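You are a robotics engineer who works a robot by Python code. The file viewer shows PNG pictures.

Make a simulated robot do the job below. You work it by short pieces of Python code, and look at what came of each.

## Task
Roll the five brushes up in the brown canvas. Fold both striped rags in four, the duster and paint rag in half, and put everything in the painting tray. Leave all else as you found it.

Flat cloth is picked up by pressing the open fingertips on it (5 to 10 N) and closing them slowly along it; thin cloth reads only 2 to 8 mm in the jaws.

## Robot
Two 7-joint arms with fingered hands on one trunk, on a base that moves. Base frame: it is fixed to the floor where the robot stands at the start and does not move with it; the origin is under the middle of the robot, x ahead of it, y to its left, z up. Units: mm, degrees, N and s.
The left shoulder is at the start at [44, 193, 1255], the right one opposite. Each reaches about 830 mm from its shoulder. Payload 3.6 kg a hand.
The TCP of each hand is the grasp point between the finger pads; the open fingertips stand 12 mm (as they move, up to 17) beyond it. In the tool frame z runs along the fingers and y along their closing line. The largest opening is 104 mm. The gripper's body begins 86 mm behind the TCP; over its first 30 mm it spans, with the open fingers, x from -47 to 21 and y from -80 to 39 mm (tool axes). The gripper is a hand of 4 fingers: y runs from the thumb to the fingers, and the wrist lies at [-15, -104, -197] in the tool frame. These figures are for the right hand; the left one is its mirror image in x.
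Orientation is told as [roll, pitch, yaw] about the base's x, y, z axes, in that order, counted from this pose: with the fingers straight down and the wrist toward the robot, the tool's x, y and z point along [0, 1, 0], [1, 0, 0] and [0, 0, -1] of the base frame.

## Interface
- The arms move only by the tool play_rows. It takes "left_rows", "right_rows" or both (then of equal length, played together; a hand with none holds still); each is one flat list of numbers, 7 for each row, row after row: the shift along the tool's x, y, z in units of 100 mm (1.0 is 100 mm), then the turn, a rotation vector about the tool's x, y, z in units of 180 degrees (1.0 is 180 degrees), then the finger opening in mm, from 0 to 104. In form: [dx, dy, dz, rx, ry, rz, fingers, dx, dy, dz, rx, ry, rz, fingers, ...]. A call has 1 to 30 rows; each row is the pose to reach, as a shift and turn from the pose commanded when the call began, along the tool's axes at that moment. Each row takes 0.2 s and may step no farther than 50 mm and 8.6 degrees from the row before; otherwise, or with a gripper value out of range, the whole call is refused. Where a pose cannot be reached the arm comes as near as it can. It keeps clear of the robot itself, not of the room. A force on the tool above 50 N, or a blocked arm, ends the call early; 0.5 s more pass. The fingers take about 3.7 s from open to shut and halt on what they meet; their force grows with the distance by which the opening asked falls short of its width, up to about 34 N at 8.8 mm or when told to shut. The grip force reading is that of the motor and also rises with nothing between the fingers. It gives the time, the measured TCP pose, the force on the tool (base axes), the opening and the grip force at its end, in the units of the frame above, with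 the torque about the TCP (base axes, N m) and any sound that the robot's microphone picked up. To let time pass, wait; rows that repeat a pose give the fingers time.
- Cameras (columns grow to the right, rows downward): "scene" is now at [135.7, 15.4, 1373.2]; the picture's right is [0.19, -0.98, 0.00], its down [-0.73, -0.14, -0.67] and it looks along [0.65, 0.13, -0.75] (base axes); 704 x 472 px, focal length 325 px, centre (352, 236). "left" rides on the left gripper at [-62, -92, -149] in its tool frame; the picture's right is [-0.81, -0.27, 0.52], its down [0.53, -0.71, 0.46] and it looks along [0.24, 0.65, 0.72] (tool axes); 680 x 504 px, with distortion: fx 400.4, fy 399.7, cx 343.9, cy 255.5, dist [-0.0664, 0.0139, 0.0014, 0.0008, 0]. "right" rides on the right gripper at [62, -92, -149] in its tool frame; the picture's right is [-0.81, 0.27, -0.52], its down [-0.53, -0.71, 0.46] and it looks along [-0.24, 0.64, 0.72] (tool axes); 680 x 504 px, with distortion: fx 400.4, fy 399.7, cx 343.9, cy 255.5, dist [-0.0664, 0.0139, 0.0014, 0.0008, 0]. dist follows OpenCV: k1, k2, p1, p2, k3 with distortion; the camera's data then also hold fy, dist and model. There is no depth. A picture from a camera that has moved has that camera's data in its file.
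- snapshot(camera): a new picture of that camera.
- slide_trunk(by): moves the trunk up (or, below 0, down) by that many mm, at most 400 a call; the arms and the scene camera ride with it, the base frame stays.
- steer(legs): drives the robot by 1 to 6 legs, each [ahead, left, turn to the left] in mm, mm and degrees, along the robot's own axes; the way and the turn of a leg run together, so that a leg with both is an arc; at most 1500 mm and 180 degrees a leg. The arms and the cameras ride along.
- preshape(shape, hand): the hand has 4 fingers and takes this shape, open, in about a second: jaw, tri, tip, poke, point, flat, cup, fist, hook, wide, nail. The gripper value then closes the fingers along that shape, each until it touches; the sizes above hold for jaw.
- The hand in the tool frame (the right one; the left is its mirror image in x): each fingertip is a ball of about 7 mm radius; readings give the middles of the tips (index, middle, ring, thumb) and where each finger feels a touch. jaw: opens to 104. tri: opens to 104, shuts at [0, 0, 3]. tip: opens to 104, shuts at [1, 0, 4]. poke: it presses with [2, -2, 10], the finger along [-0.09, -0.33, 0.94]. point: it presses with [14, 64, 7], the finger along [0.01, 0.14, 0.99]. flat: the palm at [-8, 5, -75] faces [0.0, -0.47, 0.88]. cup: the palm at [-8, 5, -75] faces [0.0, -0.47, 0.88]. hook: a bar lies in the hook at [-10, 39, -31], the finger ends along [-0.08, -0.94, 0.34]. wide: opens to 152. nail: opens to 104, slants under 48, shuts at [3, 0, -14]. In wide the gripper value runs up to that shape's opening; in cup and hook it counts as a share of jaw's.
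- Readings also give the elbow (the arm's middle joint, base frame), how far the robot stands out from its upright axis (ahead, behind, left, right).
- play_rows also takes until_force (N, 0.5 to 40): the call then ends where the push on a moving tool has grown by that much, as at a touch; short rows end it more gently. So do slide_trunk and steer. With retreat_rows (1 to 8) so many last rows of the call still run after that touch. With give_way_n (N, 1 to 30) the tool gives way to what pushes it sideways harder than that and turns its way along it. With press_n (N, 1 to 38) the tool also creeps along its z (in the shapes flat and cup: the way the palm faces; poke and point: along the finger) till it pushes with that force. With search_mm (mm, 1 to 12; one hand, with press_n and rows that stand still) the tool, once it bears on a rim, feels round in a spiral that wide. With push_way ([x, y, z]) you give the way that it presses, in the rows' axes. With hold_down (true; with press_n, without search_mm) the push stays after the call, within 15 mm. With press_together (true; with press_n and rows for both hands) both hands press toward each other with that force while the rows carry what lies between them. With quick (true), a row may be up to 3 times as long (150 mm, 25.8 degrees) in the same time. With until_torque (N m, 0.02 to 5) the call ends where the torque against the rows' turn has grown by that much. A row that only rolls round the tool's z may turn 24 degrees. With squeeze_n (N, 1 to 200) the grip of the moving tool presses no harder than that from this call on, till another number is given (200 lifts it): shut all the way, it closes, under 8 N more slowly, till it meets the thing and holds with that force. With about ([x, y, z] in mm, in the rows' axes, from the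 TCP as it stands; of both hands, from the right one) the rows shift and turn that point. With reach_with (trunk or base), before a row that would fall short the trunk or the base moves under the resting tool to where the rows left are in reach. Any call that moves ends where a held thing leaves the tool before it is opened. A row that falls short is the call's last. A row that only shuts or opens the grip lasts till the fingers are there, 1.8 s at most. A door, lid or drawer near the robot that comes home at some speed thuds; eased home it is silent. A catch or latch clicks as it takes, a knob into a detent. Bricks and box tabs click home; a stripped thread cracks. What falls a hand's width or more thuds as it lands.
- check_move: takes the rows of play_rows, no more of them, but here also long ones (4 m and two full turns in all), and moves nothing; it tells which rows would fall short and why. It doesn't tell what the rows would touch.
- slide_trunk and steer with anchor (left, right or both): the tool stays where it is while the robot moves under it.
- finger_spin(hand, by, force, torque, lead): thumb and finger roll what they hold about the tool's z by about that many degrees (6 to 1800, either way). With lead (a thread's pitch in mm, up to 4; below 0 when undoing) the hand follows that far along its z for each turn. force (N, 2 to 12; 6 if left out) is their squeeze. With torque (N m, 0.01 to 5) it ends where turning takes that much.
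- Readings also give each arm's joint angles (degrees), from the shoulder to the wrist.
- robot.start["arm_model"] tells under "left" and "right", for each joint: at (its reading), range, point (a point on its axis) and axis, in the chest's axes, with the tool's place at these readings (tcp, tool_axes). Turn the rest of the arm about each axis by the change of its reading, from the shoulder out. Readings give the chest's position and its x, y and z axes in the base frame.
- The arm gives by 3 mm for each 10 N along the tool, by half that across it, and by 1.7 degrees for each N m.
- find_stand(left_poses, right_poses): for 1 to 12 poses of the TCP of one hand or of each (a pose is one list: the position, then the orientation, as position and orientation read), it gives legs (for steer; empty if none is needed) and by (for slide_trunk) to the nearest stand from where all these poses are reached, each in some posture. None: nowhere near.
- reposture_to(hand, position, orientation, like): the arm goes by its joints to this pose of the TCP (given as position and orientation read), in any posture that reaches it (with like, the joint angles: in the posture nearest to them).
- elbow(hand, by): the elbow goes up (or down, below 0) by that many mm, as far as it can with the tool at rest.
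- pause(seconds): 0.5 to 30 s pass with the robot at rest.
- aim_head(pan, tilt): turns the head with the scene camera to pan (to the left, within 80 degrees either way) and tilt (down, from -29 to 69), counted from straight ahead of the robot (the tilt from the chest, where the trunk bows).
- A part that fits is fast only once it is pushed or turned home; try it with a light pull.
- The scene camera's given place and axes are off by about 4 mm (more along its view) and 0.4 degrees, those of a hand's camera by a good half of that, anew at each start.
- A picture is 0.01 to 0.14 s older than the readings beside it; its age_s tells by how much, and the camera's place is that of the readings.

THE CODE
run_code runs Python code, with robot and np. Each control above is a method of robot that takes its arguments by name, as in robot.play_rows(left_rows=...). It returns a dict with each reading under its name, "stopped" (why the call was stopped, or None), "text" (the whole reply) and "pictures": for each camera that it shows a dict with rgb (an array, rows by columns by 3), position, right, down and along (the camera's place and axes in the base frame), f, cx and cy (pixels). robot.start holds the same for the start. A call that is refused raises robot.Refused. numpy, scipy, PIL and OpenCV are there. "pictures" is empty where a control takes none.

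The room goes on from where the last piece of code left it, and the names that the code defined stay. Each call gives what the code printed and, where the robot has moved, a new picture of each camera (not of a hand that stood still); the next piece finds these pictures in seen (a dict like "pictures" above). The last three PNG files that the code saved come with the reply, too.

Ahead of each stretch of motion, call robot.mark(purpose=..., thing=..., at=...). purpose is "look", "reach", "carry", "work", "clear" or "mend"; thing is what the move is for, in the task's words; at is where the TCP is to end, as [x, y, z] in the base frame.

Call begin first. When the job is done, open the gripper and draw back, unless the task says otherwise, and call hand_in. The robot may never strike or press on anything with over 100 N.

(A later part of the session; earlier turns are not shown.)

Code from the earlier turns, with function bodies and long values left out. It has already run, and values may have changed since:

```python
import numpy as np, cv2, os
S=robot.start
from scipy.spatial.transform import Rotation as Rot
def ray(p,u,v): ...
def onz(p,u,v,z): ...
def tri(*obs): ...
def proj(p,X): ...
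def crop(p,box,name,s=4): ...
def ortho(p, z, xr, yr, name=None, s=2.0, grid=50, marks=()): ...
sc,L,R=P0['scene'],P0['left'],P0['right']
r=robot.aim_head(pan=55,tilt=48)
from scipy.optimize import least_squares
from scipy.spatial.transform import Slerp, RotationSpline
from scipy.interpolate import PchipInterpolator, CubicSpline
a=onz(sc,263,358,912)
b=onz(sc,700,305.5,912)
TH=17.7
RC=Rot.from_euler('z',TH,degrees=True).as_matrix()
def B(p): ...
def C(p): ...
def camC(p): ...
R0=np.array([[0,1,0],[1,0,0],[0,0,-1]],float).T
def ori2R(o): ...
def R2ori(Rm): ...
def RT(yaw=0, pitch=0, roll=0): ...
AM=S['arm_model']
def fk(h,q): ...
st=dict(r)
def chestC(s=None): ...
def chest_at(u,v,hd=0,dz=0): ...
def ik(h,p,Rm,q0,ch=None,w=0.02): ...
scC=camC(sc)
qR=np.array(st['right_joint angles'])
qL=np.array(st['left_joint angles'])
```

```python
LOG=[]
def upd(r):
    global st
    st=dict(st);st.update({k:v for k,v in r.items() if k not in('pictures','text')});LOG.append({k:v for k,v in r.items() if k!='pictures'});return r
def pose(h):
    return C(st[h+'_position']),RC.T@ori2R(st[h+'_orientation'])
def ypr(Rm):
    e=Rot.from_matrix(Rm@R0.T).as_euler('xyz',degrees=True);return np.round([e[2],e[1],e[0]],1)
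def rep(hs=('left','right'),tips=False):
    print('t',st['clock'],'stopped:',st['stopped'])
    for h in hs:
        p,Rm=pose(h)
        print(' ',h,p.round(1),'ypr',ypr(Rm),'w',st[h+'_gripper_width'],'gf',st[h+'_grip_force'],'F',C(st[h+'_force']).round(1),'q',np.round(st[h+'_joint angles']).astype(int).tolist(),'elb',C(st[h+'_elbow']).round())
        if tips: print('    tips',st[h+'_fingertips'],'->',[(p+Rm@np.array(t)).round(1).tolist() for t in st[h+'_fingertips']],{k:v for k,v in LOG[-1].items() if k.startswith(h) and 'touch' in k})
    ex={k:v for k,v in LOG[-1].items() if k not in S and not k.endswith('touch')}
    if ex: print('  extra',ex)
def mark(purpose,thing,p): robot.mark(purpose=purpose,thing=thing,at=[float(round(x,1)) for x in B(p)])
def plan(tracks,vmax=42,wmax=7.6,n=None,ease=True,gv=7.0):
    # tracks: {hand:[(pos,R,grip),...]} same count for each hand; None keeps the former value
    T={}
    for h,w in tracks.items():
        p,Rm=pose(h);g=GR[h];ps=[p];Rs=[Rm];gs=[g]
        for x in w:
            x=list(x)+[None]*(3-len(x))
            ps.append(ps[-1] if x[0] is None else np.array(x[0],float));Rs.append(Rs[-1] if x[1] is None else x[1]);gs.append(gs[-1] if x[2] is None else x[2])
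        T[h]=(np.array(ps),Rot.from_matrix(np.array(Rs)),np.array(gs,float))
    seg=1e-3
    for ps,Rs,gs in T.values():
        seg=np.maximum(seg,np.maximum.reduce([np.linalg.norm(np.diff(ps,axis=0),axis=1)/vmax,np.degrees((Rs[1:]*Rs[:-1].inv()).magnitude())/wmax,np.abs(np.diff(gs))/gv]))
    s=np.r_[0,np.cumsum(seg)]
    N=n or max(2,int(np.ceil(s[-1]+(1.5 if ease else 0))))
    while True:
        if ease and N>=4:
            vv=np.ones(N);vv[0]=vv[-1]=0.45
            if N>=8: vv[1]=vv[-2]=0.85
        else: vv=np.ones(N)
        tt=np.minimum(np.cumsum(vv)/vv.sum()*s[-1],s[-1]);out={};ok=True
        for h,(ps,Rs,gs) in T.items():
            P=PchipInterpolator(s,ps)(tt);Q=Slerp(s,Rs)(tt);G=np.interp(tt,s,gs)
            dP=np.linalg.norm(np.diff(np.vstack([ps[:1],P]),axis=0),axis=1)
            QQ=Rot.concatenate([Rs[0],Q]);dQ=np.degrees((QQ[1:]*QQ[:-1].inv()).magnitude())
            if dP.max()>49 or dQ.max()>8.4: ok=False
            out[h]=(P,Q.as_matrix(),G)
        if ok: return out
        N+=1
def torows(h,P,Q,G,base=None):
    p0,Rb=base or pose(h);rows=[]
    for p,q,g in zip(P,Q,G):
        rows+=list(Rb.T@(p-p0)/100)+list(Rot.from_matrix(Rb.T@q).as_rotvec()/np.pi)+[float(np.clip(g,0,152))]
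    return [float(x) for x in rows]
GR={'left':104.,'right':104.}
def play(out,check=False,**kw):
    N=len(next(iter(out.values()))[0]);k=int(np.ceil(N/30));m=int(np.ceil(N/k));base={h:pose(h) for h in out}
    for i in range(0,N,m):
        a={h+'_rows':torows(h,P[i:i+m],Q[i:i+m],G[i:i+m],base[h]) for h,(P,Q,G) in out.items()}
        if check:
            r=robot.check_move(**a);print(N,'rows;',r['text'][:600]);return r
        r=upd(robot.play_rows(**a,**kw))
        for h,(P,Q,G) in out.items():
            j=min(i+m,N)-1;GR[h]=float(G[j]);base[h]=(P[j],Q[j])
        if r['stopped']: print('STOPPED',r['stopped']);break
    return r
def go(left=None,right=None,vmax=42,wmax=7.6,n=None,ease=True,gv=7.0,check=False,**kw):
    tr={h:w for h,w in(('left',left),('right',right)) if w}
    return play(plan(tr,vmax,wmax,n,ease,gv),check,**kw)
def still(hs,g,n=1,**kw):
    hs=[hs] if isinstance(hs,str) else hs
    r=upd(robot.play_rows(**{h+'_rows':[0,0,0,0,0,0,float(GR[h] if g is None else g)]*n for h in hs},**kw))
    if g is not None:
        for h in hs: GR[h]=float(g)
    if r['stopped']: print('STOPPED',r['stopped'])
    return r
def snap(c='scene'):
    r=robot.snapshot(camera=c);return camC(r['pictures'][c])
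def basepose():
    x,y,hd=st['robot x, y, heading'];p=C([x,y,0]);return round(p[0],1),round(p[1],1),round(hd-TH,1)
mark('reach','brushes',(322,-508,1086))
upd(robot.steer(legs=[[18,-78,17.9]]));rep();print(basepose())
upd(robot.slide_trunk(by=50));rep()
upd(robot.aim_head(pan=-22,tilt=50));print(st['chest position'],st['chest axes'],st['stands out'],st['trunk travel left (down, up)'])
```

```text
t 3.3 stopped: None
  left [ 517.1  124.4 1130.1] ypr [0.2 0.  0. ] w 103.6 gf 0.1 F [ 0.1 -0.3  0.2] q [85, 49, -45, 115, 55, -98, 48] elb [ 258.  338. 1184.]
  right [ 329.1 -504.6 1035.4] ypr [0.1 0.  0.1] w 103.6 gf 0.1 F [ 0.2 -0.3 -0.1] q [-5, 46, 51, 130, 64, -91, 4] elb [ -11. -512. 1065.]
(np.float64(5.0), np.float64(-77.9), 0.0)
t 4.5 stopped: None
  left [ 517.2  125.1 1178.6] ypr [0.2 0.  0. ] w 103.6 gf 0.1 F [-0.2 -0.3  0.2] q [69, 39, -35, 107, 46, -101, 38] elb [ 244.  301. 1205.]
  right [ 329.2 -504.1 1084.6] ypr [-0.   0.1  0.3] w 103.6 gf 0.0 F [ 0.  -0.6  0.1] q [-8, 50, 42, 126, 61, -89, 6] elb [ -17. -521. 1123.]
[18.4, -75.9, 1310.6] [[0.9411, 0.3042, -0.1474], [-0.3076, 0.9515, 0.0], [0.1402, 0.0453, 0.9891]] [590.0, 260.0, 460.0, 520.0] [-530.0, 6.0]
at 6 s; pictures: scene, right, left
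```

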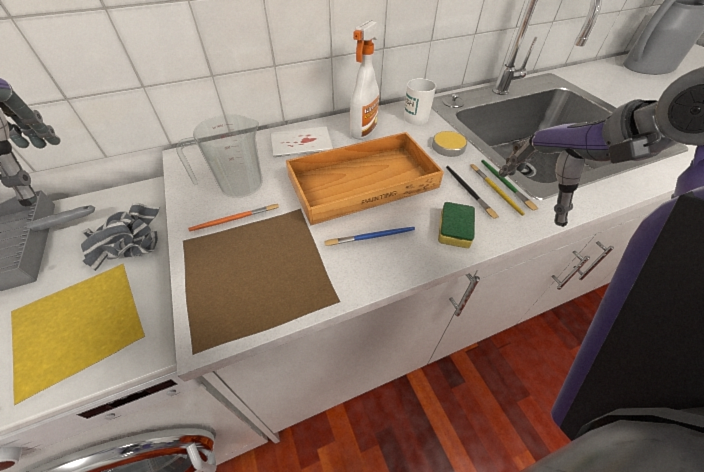

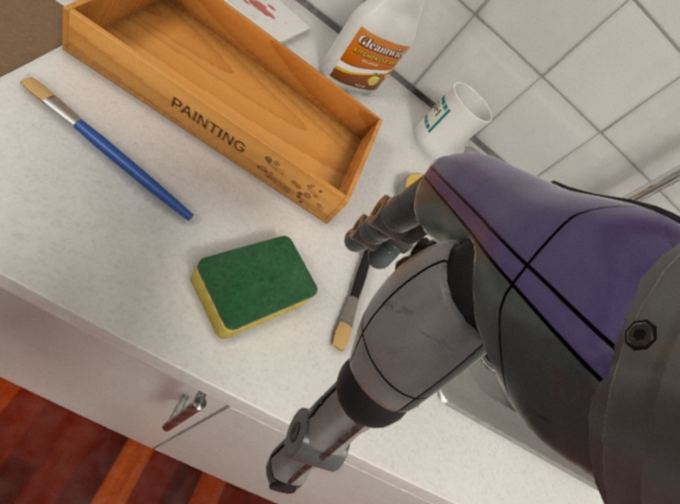

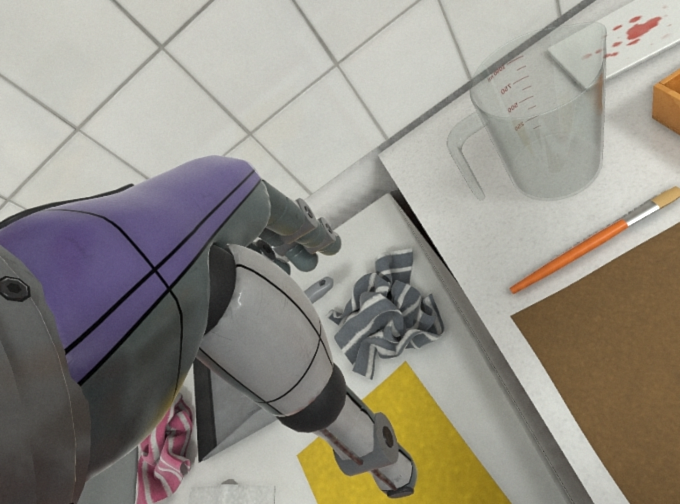

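```python
P1={k:camC(v) for k,v in seen.items()}
def cams(): return {k:camC(v) for k,v in seen.items()}
ortho(P1['scene'],917,(320,760),(-720,100),'o1.png',s=1.8)
ortho(P1['right'],917,(320,760),(-720,100),'o2.png',s=1.8)
ortho(P1['left'],917,(320,760),(-420,400),'o3.png',s=1.8)
qR=np.array(st['right_joint angles']);qL=np.array(st['left_joint angles'])
for h,n,p,y,pt in[('right','green',(500,-664,912),-90,0),('right','black',(510,-568,912),-90,0),('left','orange',(625,-50,912),0,0)]:
    print(n,ik(h,np.array(p),RT(y,pt),qR if h=='right' else qL))
```

```text
green (array([ 54.,  32.,  -3.,  38., -11., -75.,  72.]), 0.1, array([ 226., -436., 1145.]))
black (array([ 46.,  25.,  -3.,  58., -15., -89.,  77.]), 0.0, array([ 213., -400., 1102.]))
orange (array([ 63.,   5., -55.,  52.,  20., -60.,  43.]), 0.0, array([ 277.,  118., 1138.]))
at 6 s; pictures: o1.png, o2.png, o3.png
```

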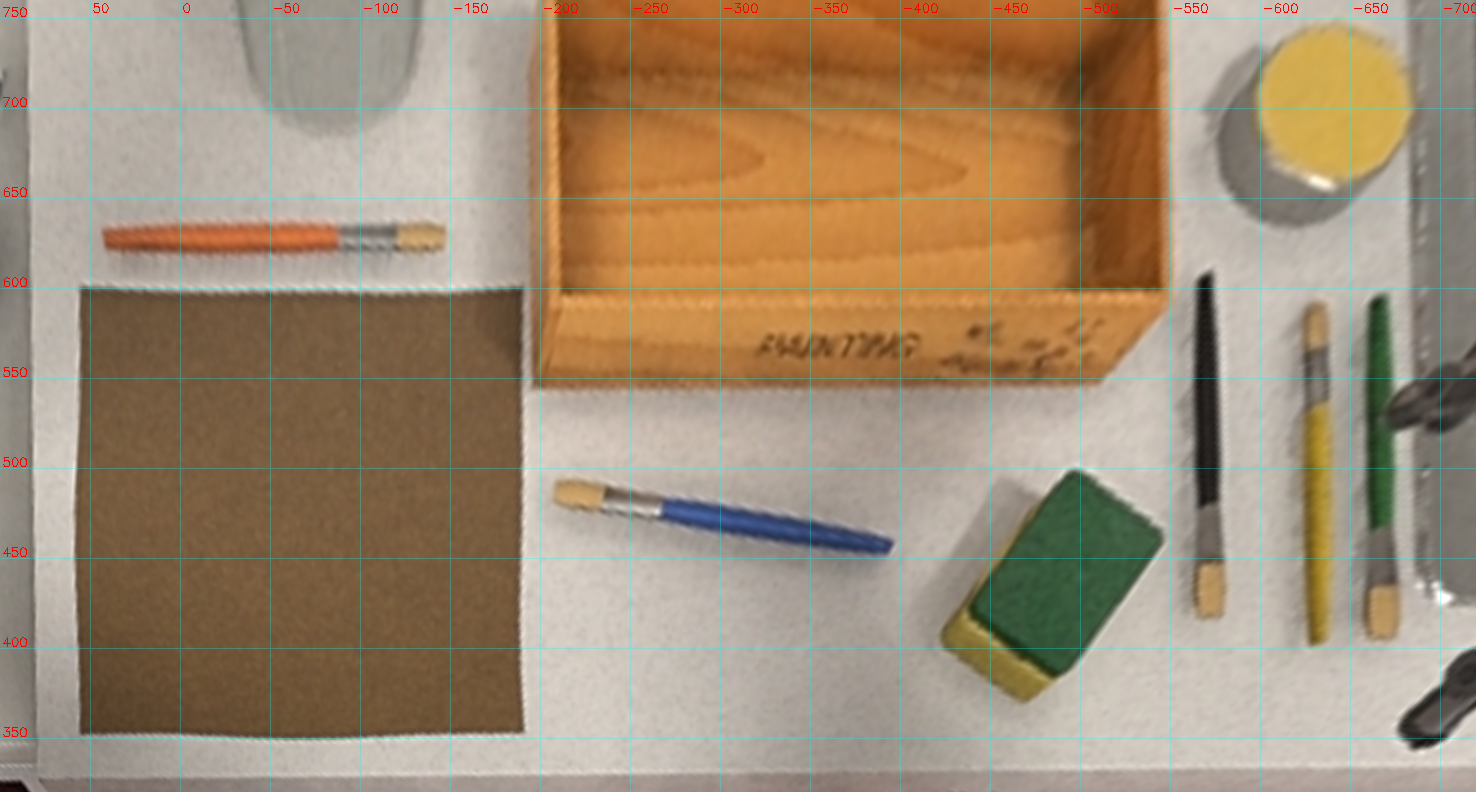

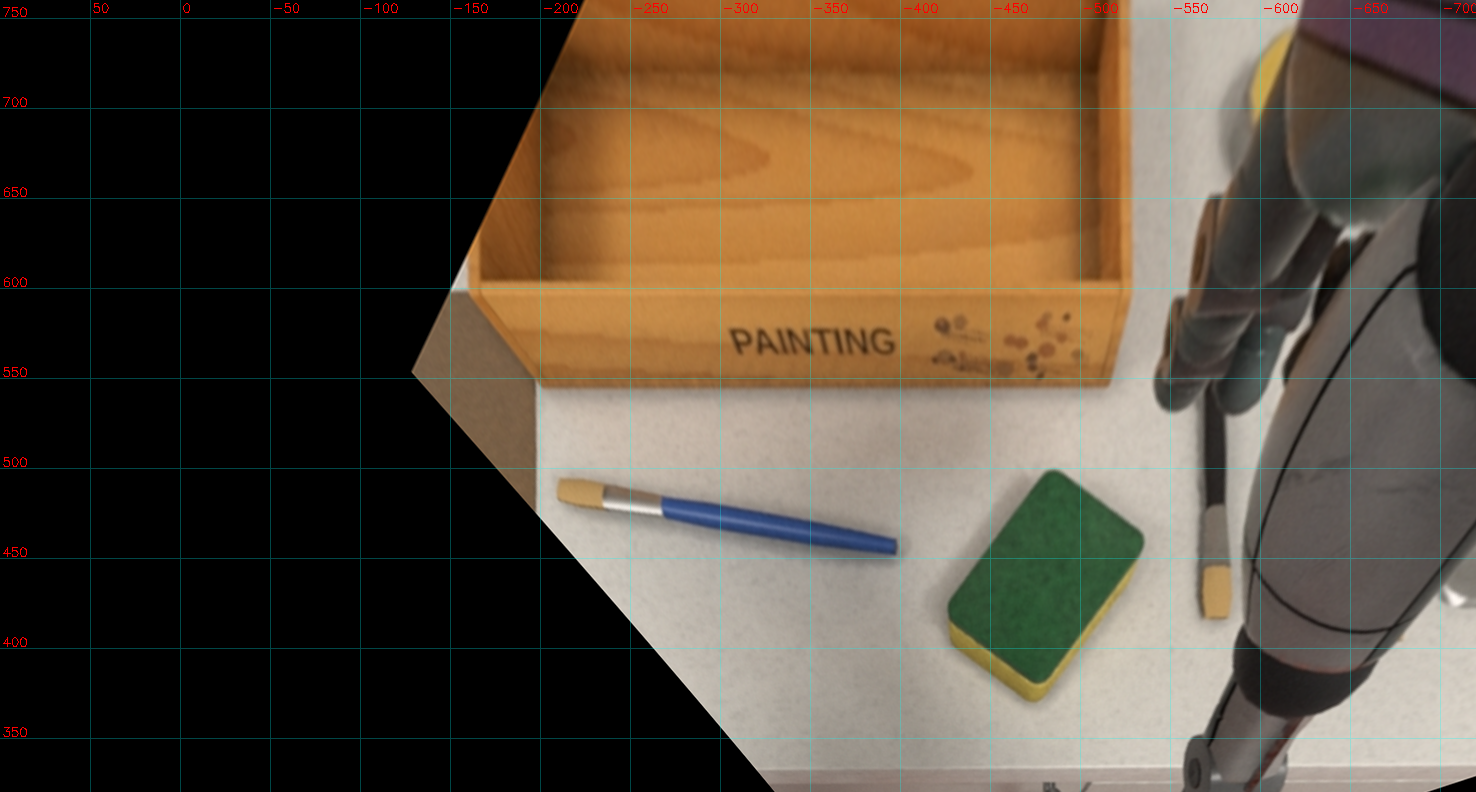

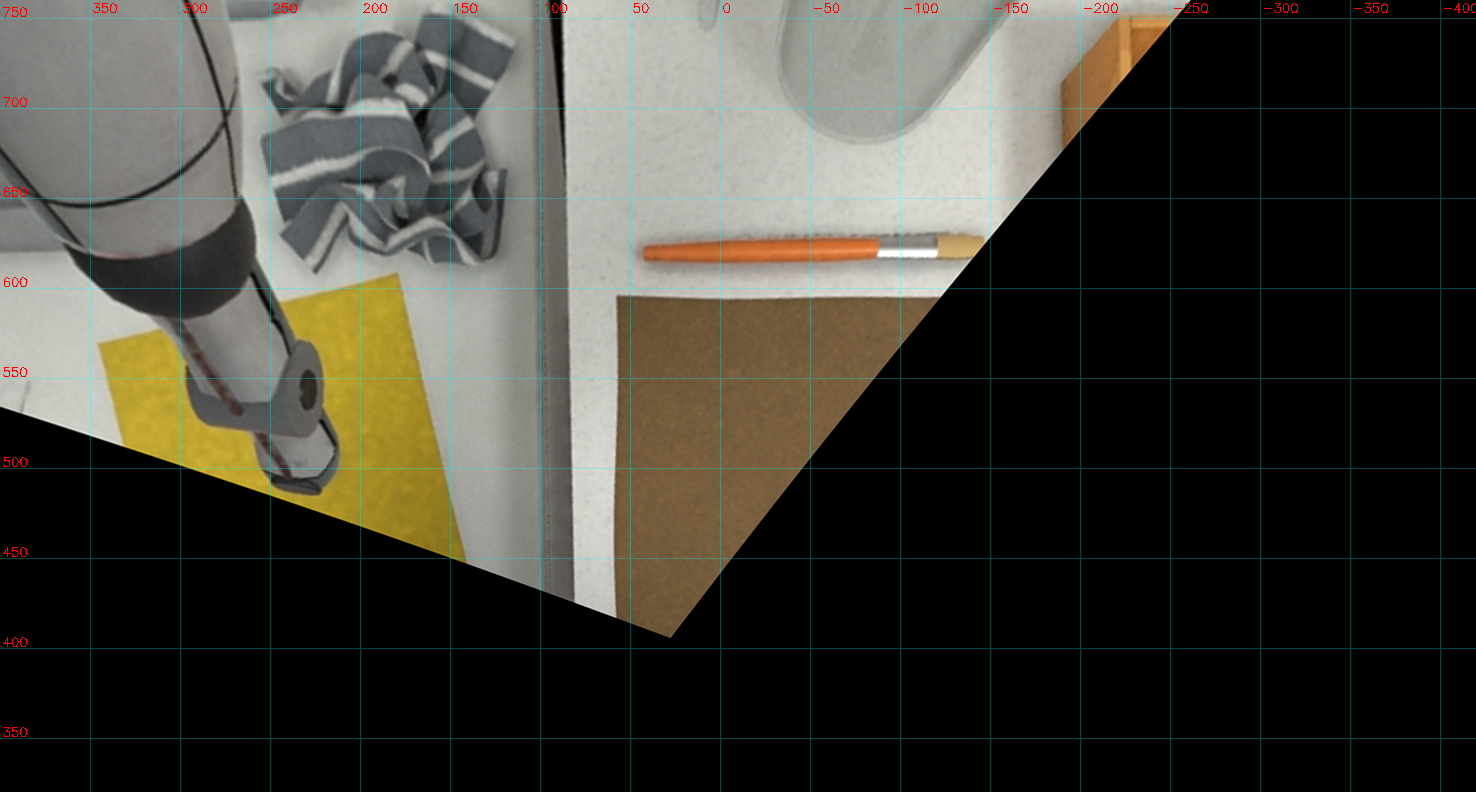

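```python
mark('reach','blue brush',(470,-300,915))
upd(robot.preshape(shape='nail',hand='right'));rep(['right'],True)
go(right=[((440,-350,1020),RT(-7),45),((470,-300,955),RT(-9),25)],gv=6)
rep(['right'],True)
```

```text
t 7.3 stopped: None
  right [ 329.  -504.3 1085.7] ypr [-0.  -0.1  0.3] w 97.6 gf 0.0 F [ 0.2 -0.3  0.2] q [-8, 50, 42, 126, 61, -89, 6] elb [ -17. -521. 1123.]
    tips [[0.0, 57.4, 2.3], [-8.4, -3.2, -42.8], [-24.8, -6.8, -50.0], [-0.6, -59.1, 1.7]] -> [[386.4, -504.3, 1083.5], [325.7, -512.9, 1128.4], [322.1, -529.3, 1135.6], [269.9, -504.9, 1083.9]] {}
t 10.9 stopped: None
  right [ 469.8 -300.6  953.9] ypr [-8.6  0.  -0.5] w 24.8 gf 0.1 F [ 0.  -0.2 -0.1] q [27, 34, -24, 112, 17, -84, 39] elb [ 125. -436. 1065.]
    tips [[3.0, 17.1, -15.0], [-8.1, -3.7, -48.1], [-25.7, -7.2, -55.3], [1.6, -20.6, -15.8]] -> [[487.1, -300.0, 968.9], [465.0, -307.6, 1002.1], [458.9, -324.4, 1009.4], [449.7, -295.8, 969.7]] {}
  extra {"right joints allow a turn about the tool's z of": [110.0, -210.0]}
at 11 s; pictures: scene, right
```

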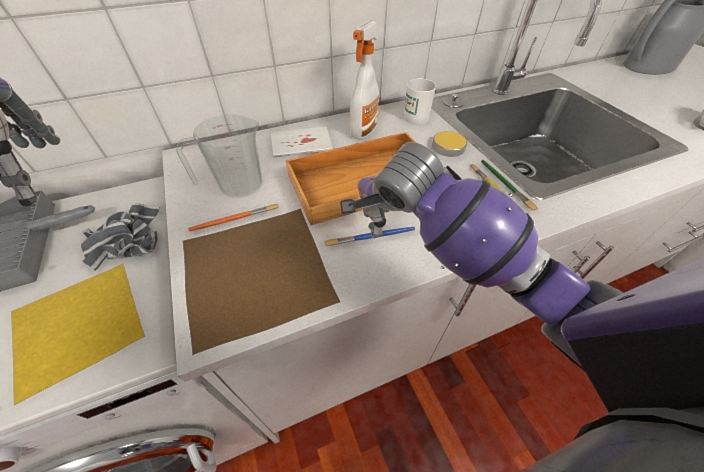

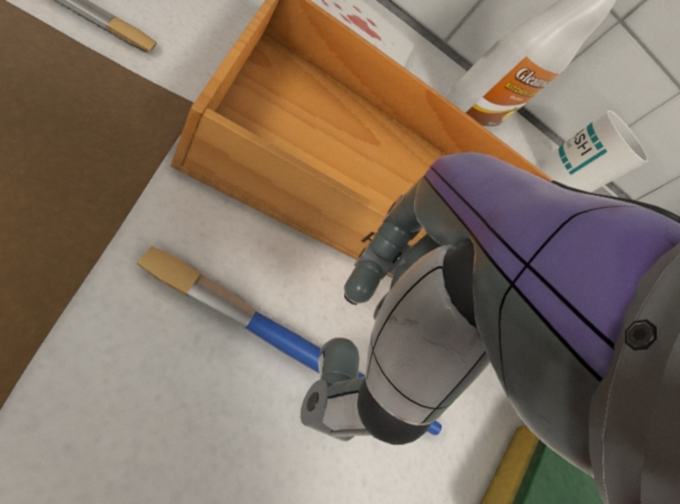

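```python
P2=cams()
crop(P1['right'],(0,50,220,240),'c1.png',5);crop(P2['right'],(120,220,460,450),'c2.png',4)
print(tri((P1['right'],77,122),(P2['right'],252,320)))
print(tri((P1['right'],191,216),(P2['right'],438,429)))
print('tray foot',tri((P1['right'],63,50),(P2['right'],172,166)))
ortho(P2['right'],916,(400,600),(-420,-150),'o2.png',s=4,grid=20)
```

```text
(array([ 476.7, -269. ,  918.5]), [0.8, 0.8])
(array([ 457.3, -396.9,  915.7]), [1.1, 1.1])
tray foot (array([ 550. , -197.7,  910.2]), [0.5, 0.5])
at 11 s; pictures: c1.png, c2.png, o2.png
```

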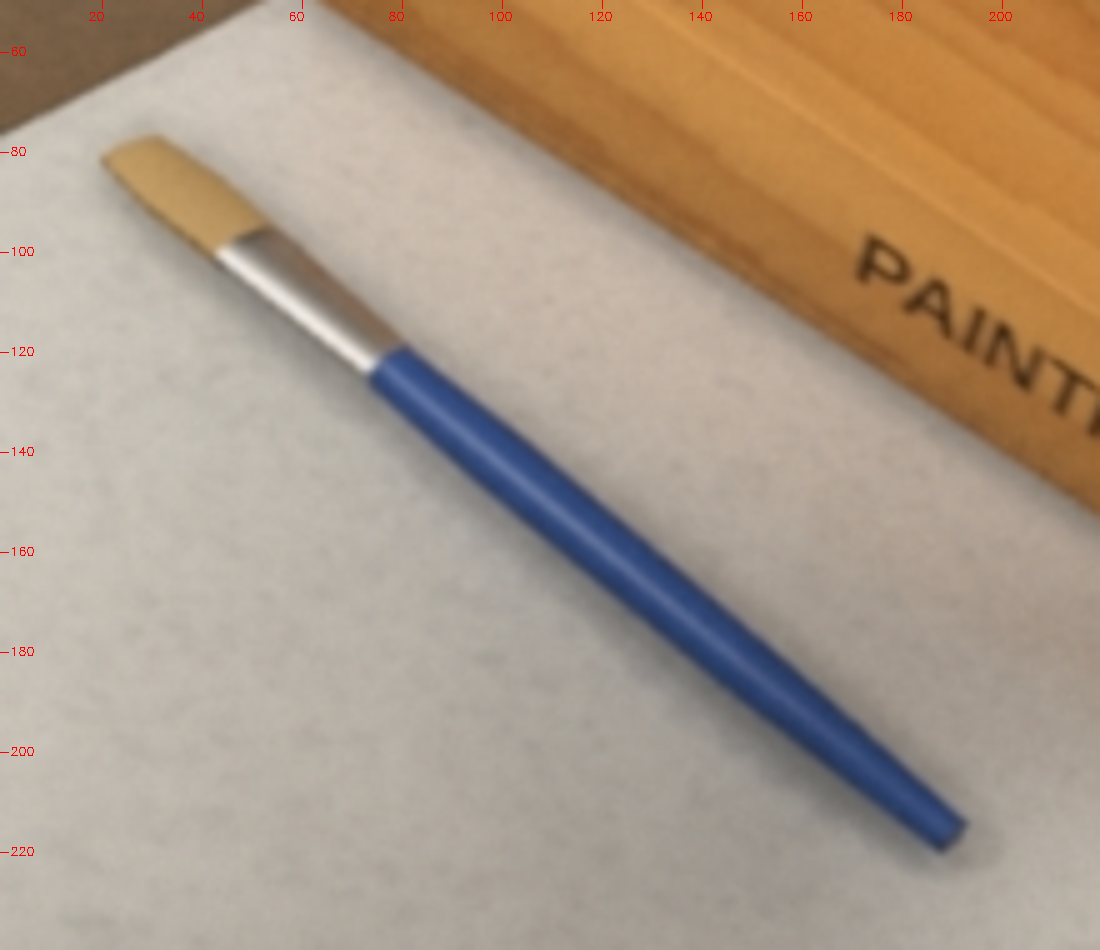

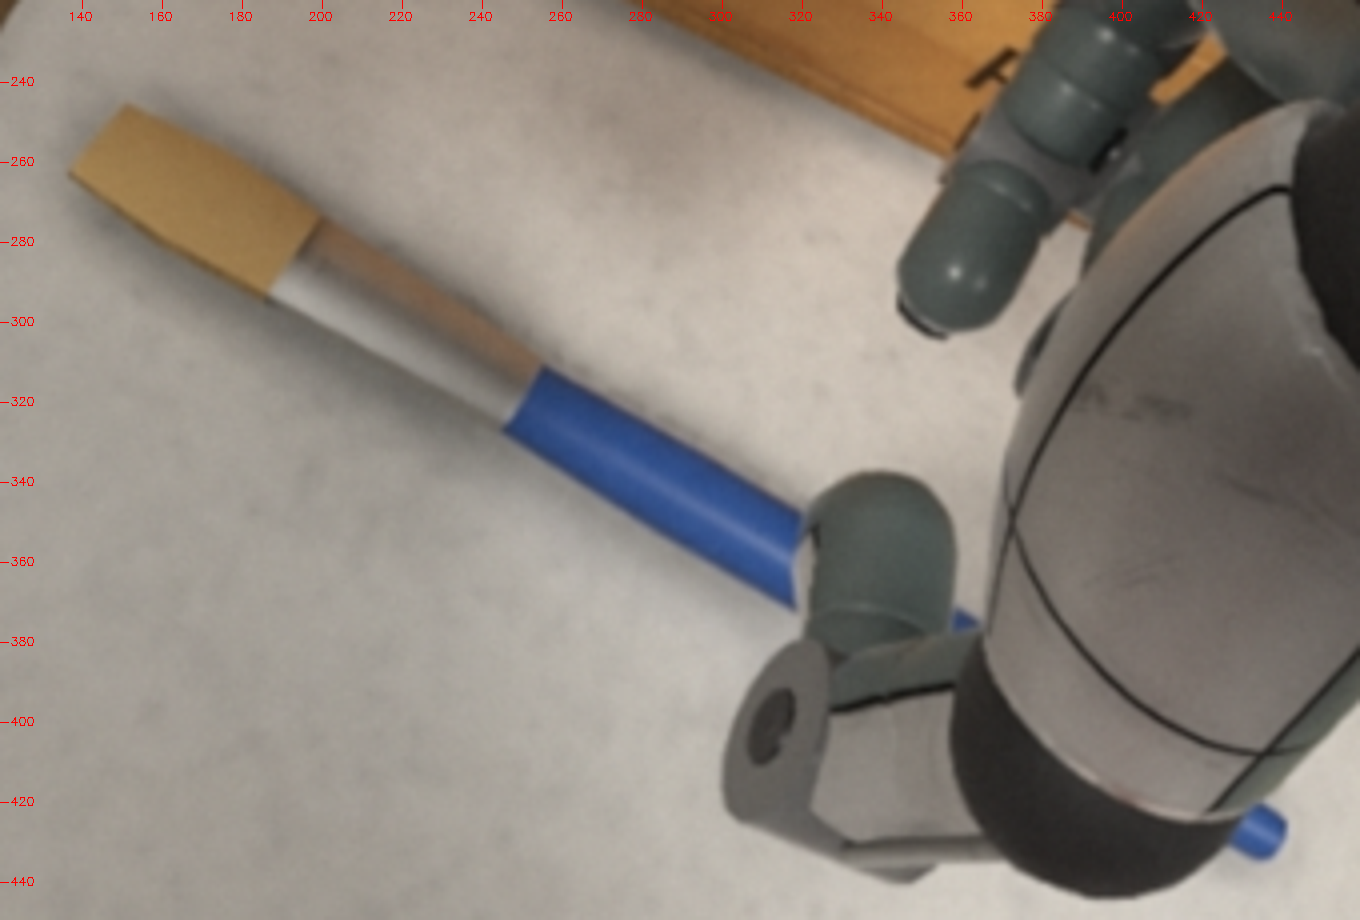

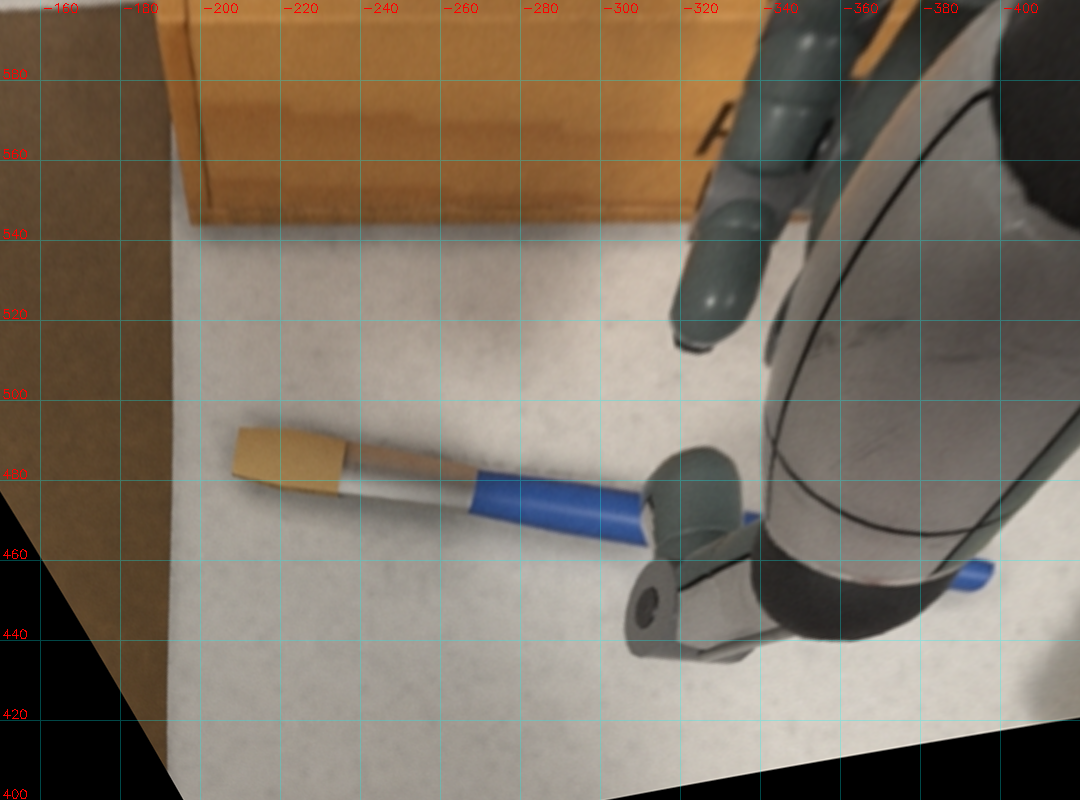

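```python
def tipmid(h):
    t=np.array(st[h+'_fingertips']);return (t[0]+t[3])/2
def nailgrab(h,uv,yaw,z=907.5):
    Rm=RT(yaw);o=Rm@tipmid(h)
    p=np.array([uv[0]-o[0],uv[1]-o[1],z])
    go(**{h:[(p,Rm)]},vmax=22)
    still(h,None,3,press_n=3);rep([h],True)
    still(h,0,4,press_n=3,squeeze_n=5);rep([h],True)
nailgrab('right',(471.5,-302),-9.2)
```

```text
t 13.1 stopped: None
  right [ 473. -304.  904.] ypr [-9.6 -0.1 -0. ] w 25.2 gf 0.2 F [ 0.4 -0.2  0. ] q [24, 33, -24, 106, 13, -75, 40] elb [ 111. -428. 1055.]
    tips [[1.9, 19.1, -14.3], [-8.7, -3.8, -46.8], [-25.0, -6.8, -54.8], [2.2, -19.8, -15.2]] -> [[492.1, -305.3, 918.3], [467.7, -311.9, 950.8], [462.0, -327.5, 958.8], [453.8, -298.5, 919.2]] {}
  extra {'left_mean force': [0.12, -0.08, 0.14], 'right_mean force': [0.2, -0.13, 0.2], "right joints allow a turn about the tool's z of": [170.0, -190.0]}
t 15.5 stopped: None
  right [ 472.9 -304.2  903.3] ypr [-9.6 -0.2  0.1] w 7.3 gf 5.6 F [ 1.  -0.8  2.6] q [23, 33, -24, 106, 13, -75, 40] elb [ 110. -428. 1054.]
    tips [[3.3, 9.9, -14.2], [-7.4, -2.9, -56.9], [-25.5, -5.2, -64.3], [3.7, -12.4, -15.8]] -> [[483.2, -302.6, 917.5], [468.6, -311.1, 960.2], [463.3, -328.5, 967.5], [461.2, -298.5, 919.1]] {'right_touch': [[3.6, 5.8, -13.7], None, None, [2.6, -7.3, -13.9]]}
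  extra {'left_mean force': [0.11, -0.14, 0.1], 'right_mean force': [0.51, -0.71, 3.54], "right joints allow a turn about the tool's z of": [170.0, -190.0]}
at 16 s; pictures: scene, right
```

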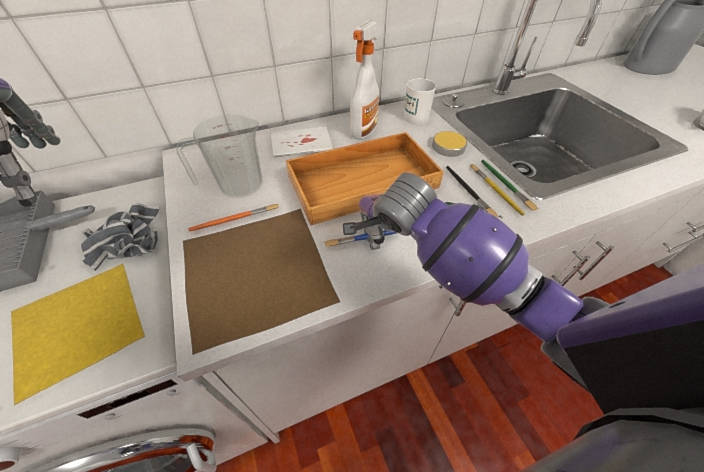

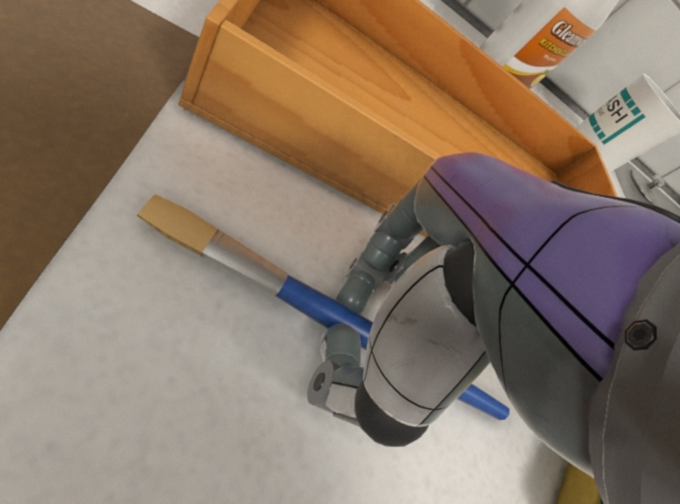

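```python
def carry_brush(h,u,via,zrel=907.0,v=-67,yaw=0):
    p,Rm=pose(h);Rt=RT(yaw);o=Rt@tipmid(h)
    tgt=np.array([u-o[0],v-o[1],zrel])
    go(**{h:[(p+[0,0,24],Rm)]},n=3,ease=False)
    w=list(via)+[(tgt+[0,0,28],Rt),(tgt,Rt)]
    r=go(**{h:w},vmax=34)
    rep([h],True)
mark('carry','blue brush',(490,-67,907))
carry_brush('right',490,[((482,-220,955),RT(-4))])
```

```text
t 18.9 stopped: None
  right [490.6 -70.6 907.8] ypr [0.1 0.2 0.1] w 7.0 gf 5.2 F [-0.  -0.1  0. ] q [39, 8, -47, 91, 1, -81, 48] elb [ 193. -294. 1051.]
    tips [[3.3, 9.9, -14.2], [-7.4, -2.9, -56.9], [-25.5, -5.2, -64.3], [3.7, -12.4, -15.8]] -> [[500.5, -67.3, 922.0], [487.9, -78.1, 964.7], [485.6, -96.2, 972.1], [478.2, -66.9, 923.6]] {'right_touch': [[4.4, 4.9, -12.7], None, None, [2.9, -6.3, -13.2]]}
  extra {"right joints allow a turn about the tool's z of": [80.0, -120.0]}
at 19 s; pictures: scene, right
```

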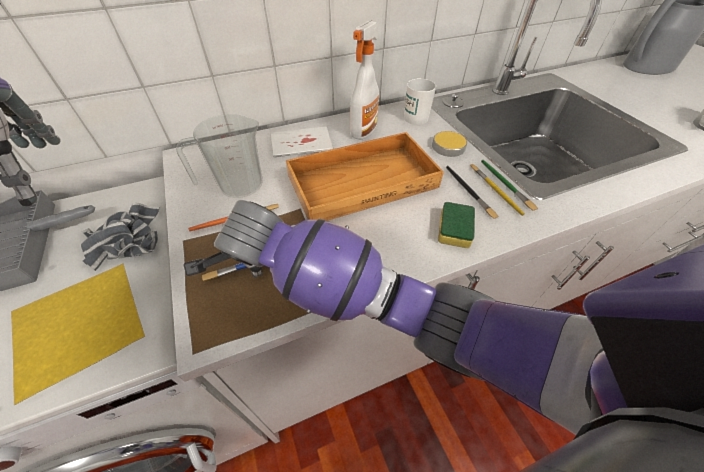

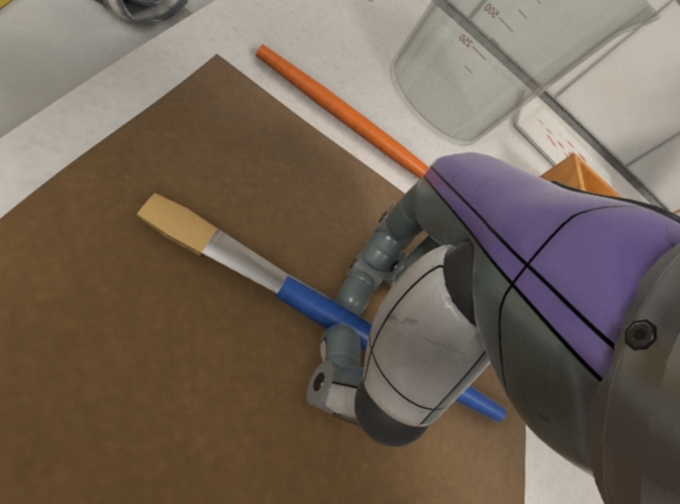

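```python
mark('clear','blue brush',(490,-70,940))
still('right',22,1)
mark('reach','black brush',(508,-572,905))
p,Rm=pose('right')
go(right=[(p+[0,0,35],Rm,25),((470,-330,985),RT(-45),25),((505,-560,975),RT(-86),25),((507,-572,945),RT(-90),25)])
rep(['right'],True)
P3=cams()
ortho(P3['right'],916,(380,640),(-720,-480),'o1.png',s=4,grid=20)
ortho(P3['scene'],918,(330,650),(-220,90),'o2.png',s=3,grid=20)
```

```text
t 24.0 stopped: None
  right [ 507.  -571.9  944.1] ypr [-90.    0.1  -0.2] w 24.1 gf 0.1 F [ 0.1 -0.1  0.1] q [47, 30, -8, 63, -8, -95, 78] elb [ 209. -421. 1112.]
    tips [[2.6, 19.7, -13.2], [-8.3, -3.9, -47.5], [-25.6, -7.4, -55.9], [2.5, -20.1, -15.1]] -> [[509.7, -591.6, 957.3], [498.9, -568.1, 991.6], [481.6, -564.6, 1000.1], [509.6, -551.9, 959.2]] {}
  extra {"right joints allow a turn about the tool's z of": [30.0, -130.0]}
at 24 s; pictures: scene, right, o1.png, o2.png
```

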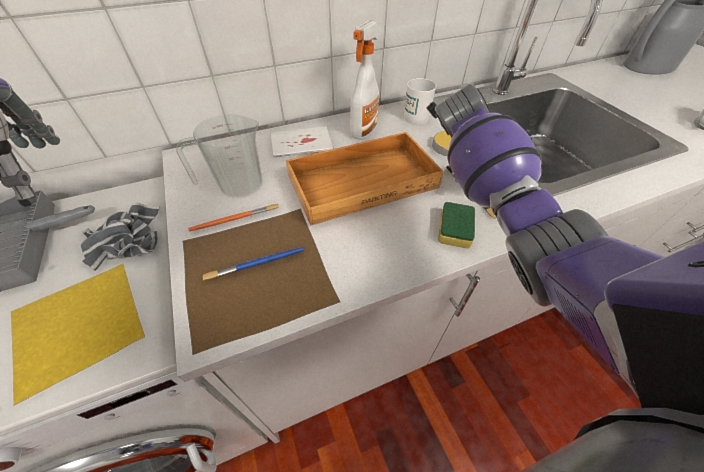

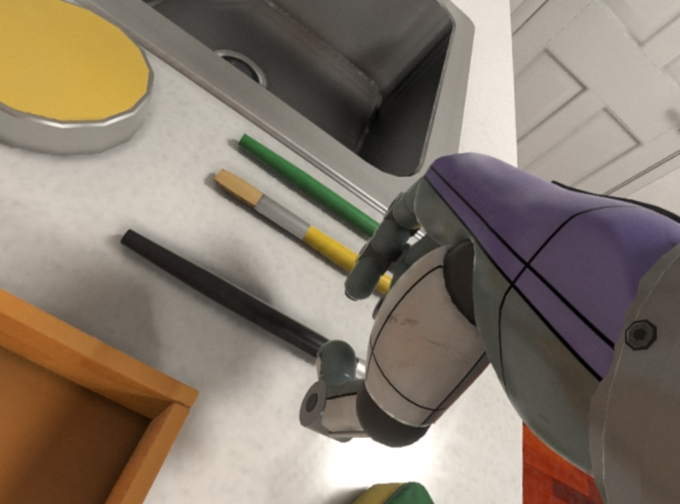

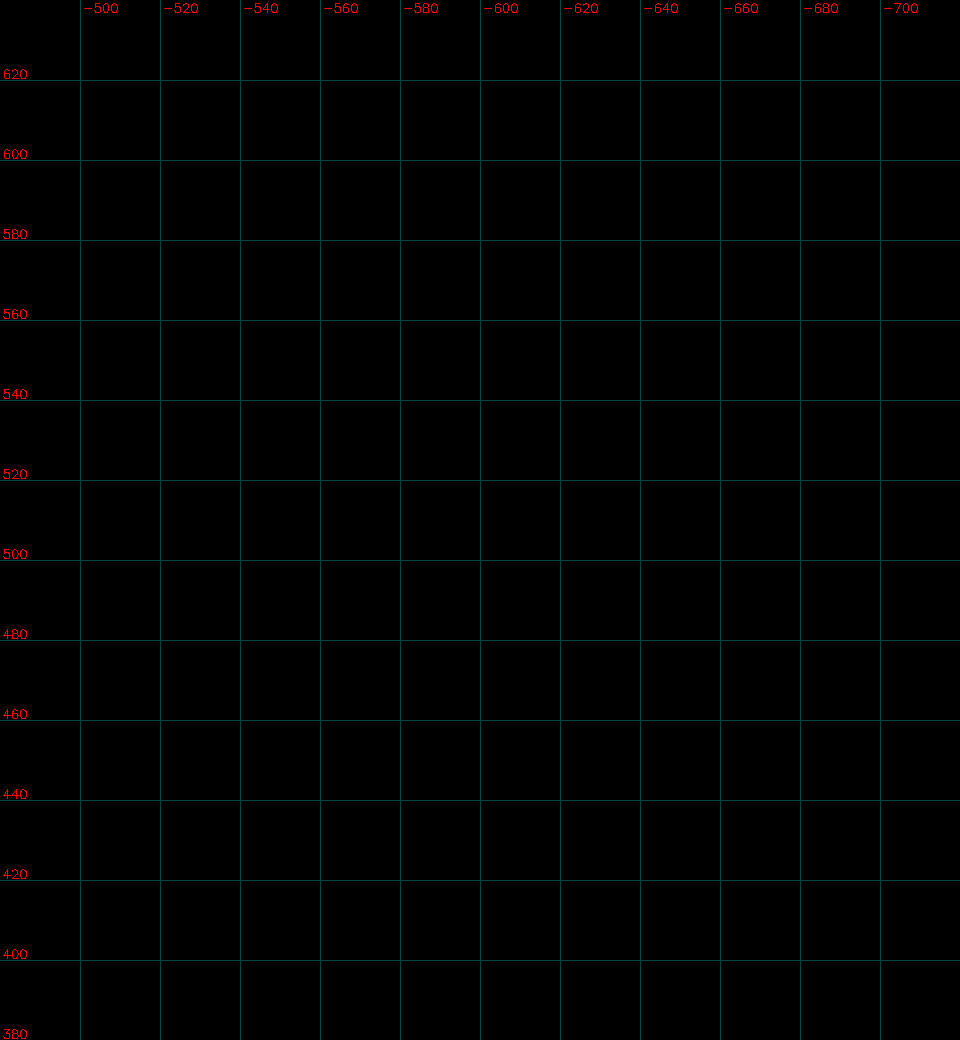

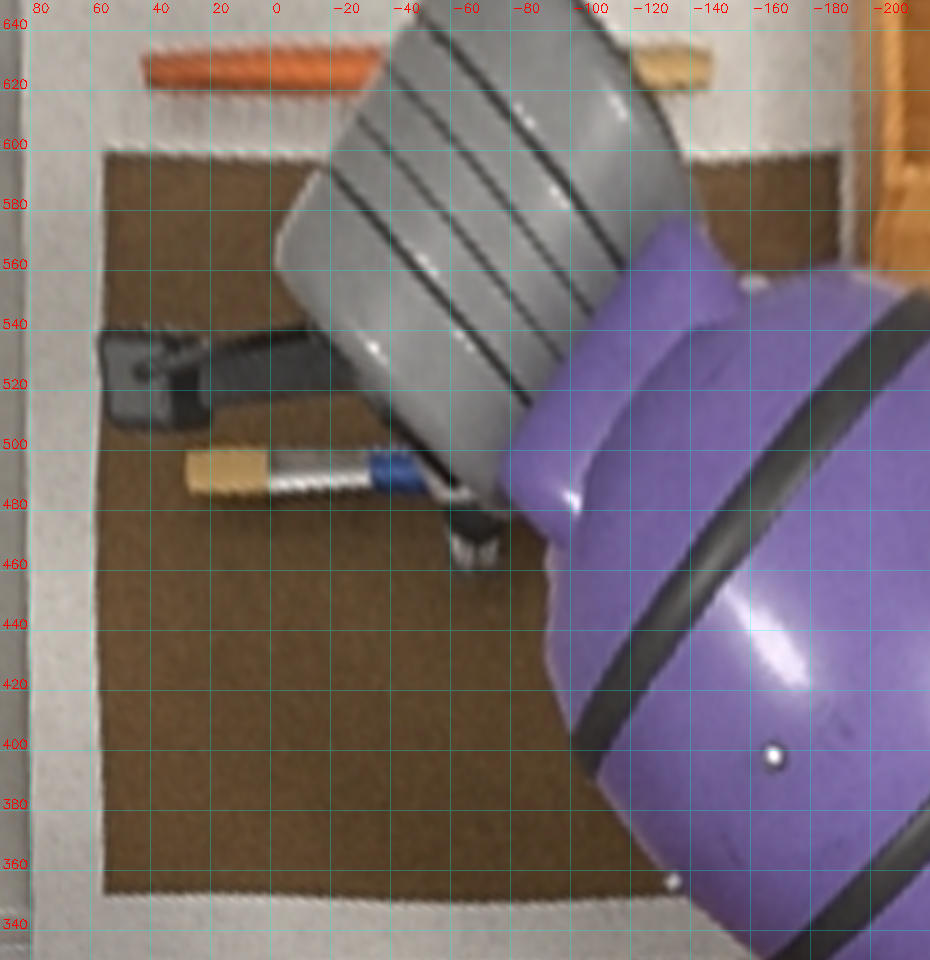

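```python
P3=cams()
ortho(P3['right'],916,(440,640),(-720,-500),'o1.png',s=4,grid=20)
ortho(P3['scene'],918,(330,650),(-220,90),'o2.png',s=3,grid=20)
```

```text
at 24 s; pictures: o1.png, o2.png
```

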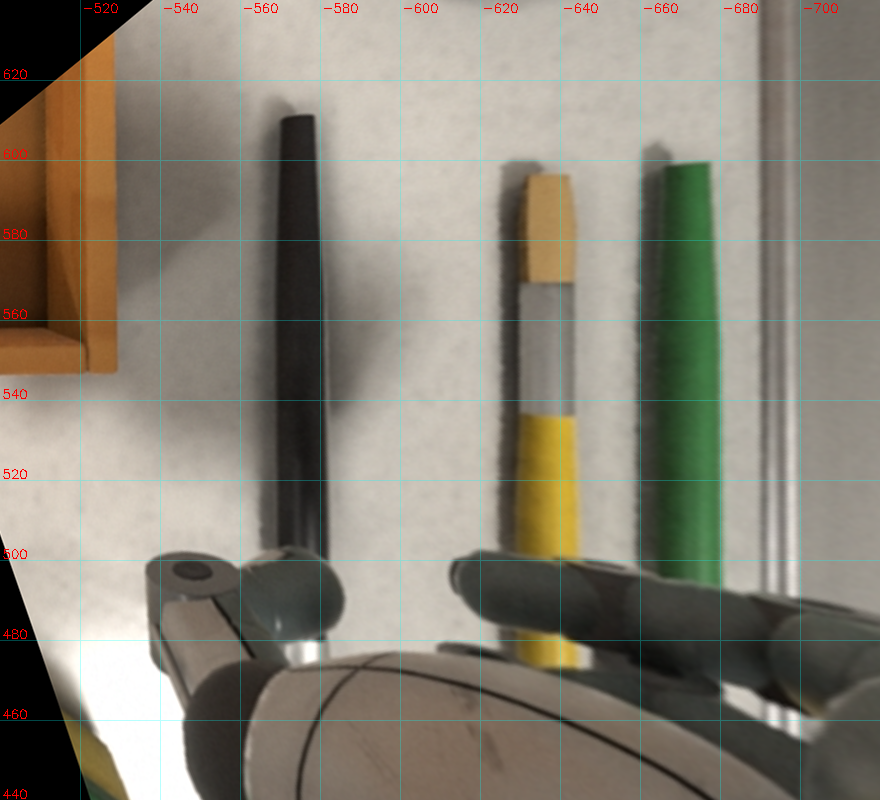

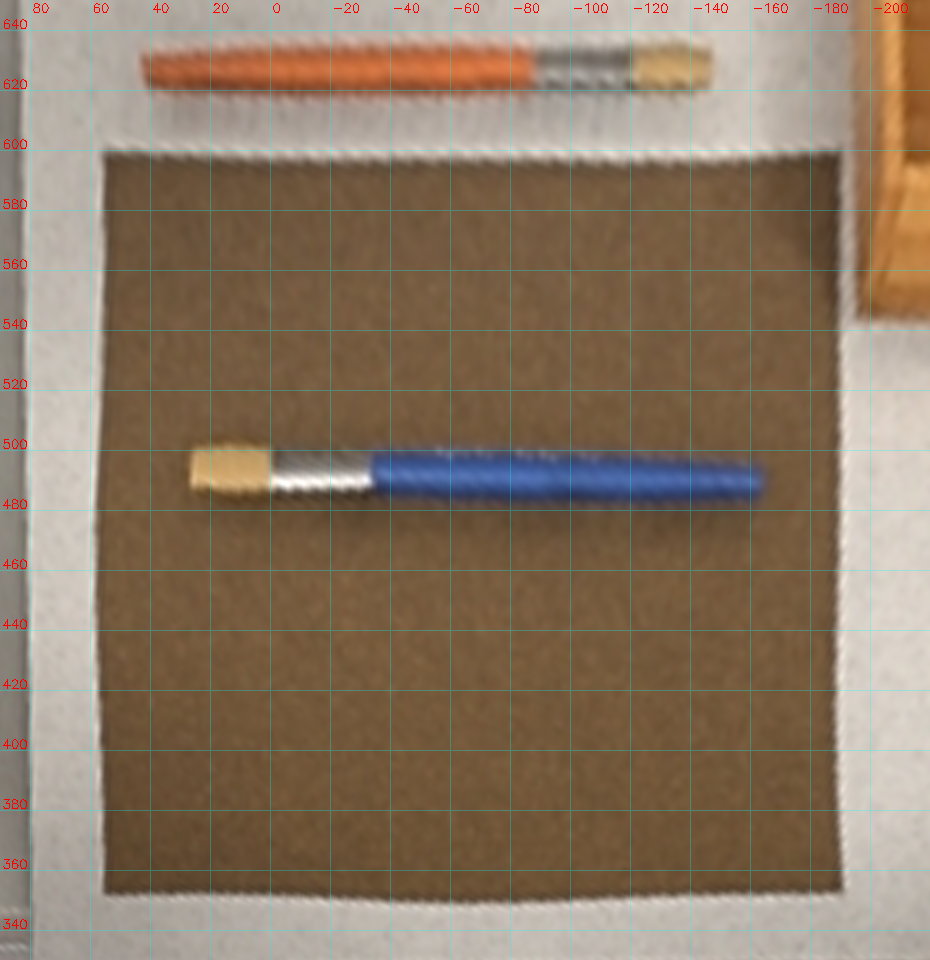

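```python
def nailgrab(h,uv,yaw,z=904.8):
    Rm=RT(yaw);o=Rm@tipmid(h)
    p=np.array([uv[0]-o[0],uv[1]-o[1],z])
    go(**{h:[(p,Rm)]},vmax=22)
    still(h,None,3,press_n=3)
    still(h,0,4,press_n=3,squeeze_n=5);rep([h],True)
    t=LOG[-1].get(h+'_touch');return 4<st[h+'_gripper_width']<14
mark('reach','black brush',(513,-575,904))
ok=nailgrab('right',(515,-574.5),-90.4)
if ok:
    mark('carry','black brush',(505,-67,918))
    carry_brush('right',505,[((490,-520,975),RT(-80)),((470,-300,985),RT(-35))],zrel=918,yaw=-0.5)
```

```text
t 27.9 stopped: None
  right [ 512.3 -574.4  902.4] ypr [-90.4  -0.2   0.2] w 8.4 gf 5.3 F [ 0.6 -0.4  2.7] q [48, 28, -9, 54, -10, -87, 82] elb [ 214. -411. 1110.]
    tips [[3.4, 9.4, -14.0], [-8.5, -4.3, -54.7], [-25.6, -5.4, -62.7], [3.5, -13.6, -15.0]] -> [[515.6, -583.7, 916.4], [503.7, -569.8, 957.1], [486.6, -568.6, 965.0], [515.9, -560.7, 917.4]] {'right_touch': [[3.6, 8.0, -12.8], None, None, [3.0, -6.3, -14.8]]}
  extra {'left_mean force': [-0.05, -0.12, 0.03], 'right_mean force': [0.34, -0.62, 2.33], "right joints allow a turn about the tool's z of": [20.0, -120.0]}
t 33.1 stopped: None
  right [506.7 -70.3 919.2] ypr [-0.5  0.1  0.1] w 7.3 gf 5.2 F [ 0.2 -0.5 -0.2] q [43, 8, -48, 89, 4, -81, 49] elb [ 208. -292. 1062.]
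    tips [[3.8, 8.8, -14.2], [-8.2, -3.8, -57.0], [-25.3, -5.2, -63.7], [3.5, -13.6, -15.0]] -> [[515.6, -66.6, 933.4], [502.9, -78.6, 976.2], [501.4, -95.7, 982.9], [493.2, -66.7, 934.2]] {'right_touch': [[3.1, 4.6, -14.0], None, None, [2.8, -7.6, -14.4]]}
  extra {"right joints allow a turn about the tool's z of": [90.0, -120.0]}
at 33 s; pictures: scene, right
```

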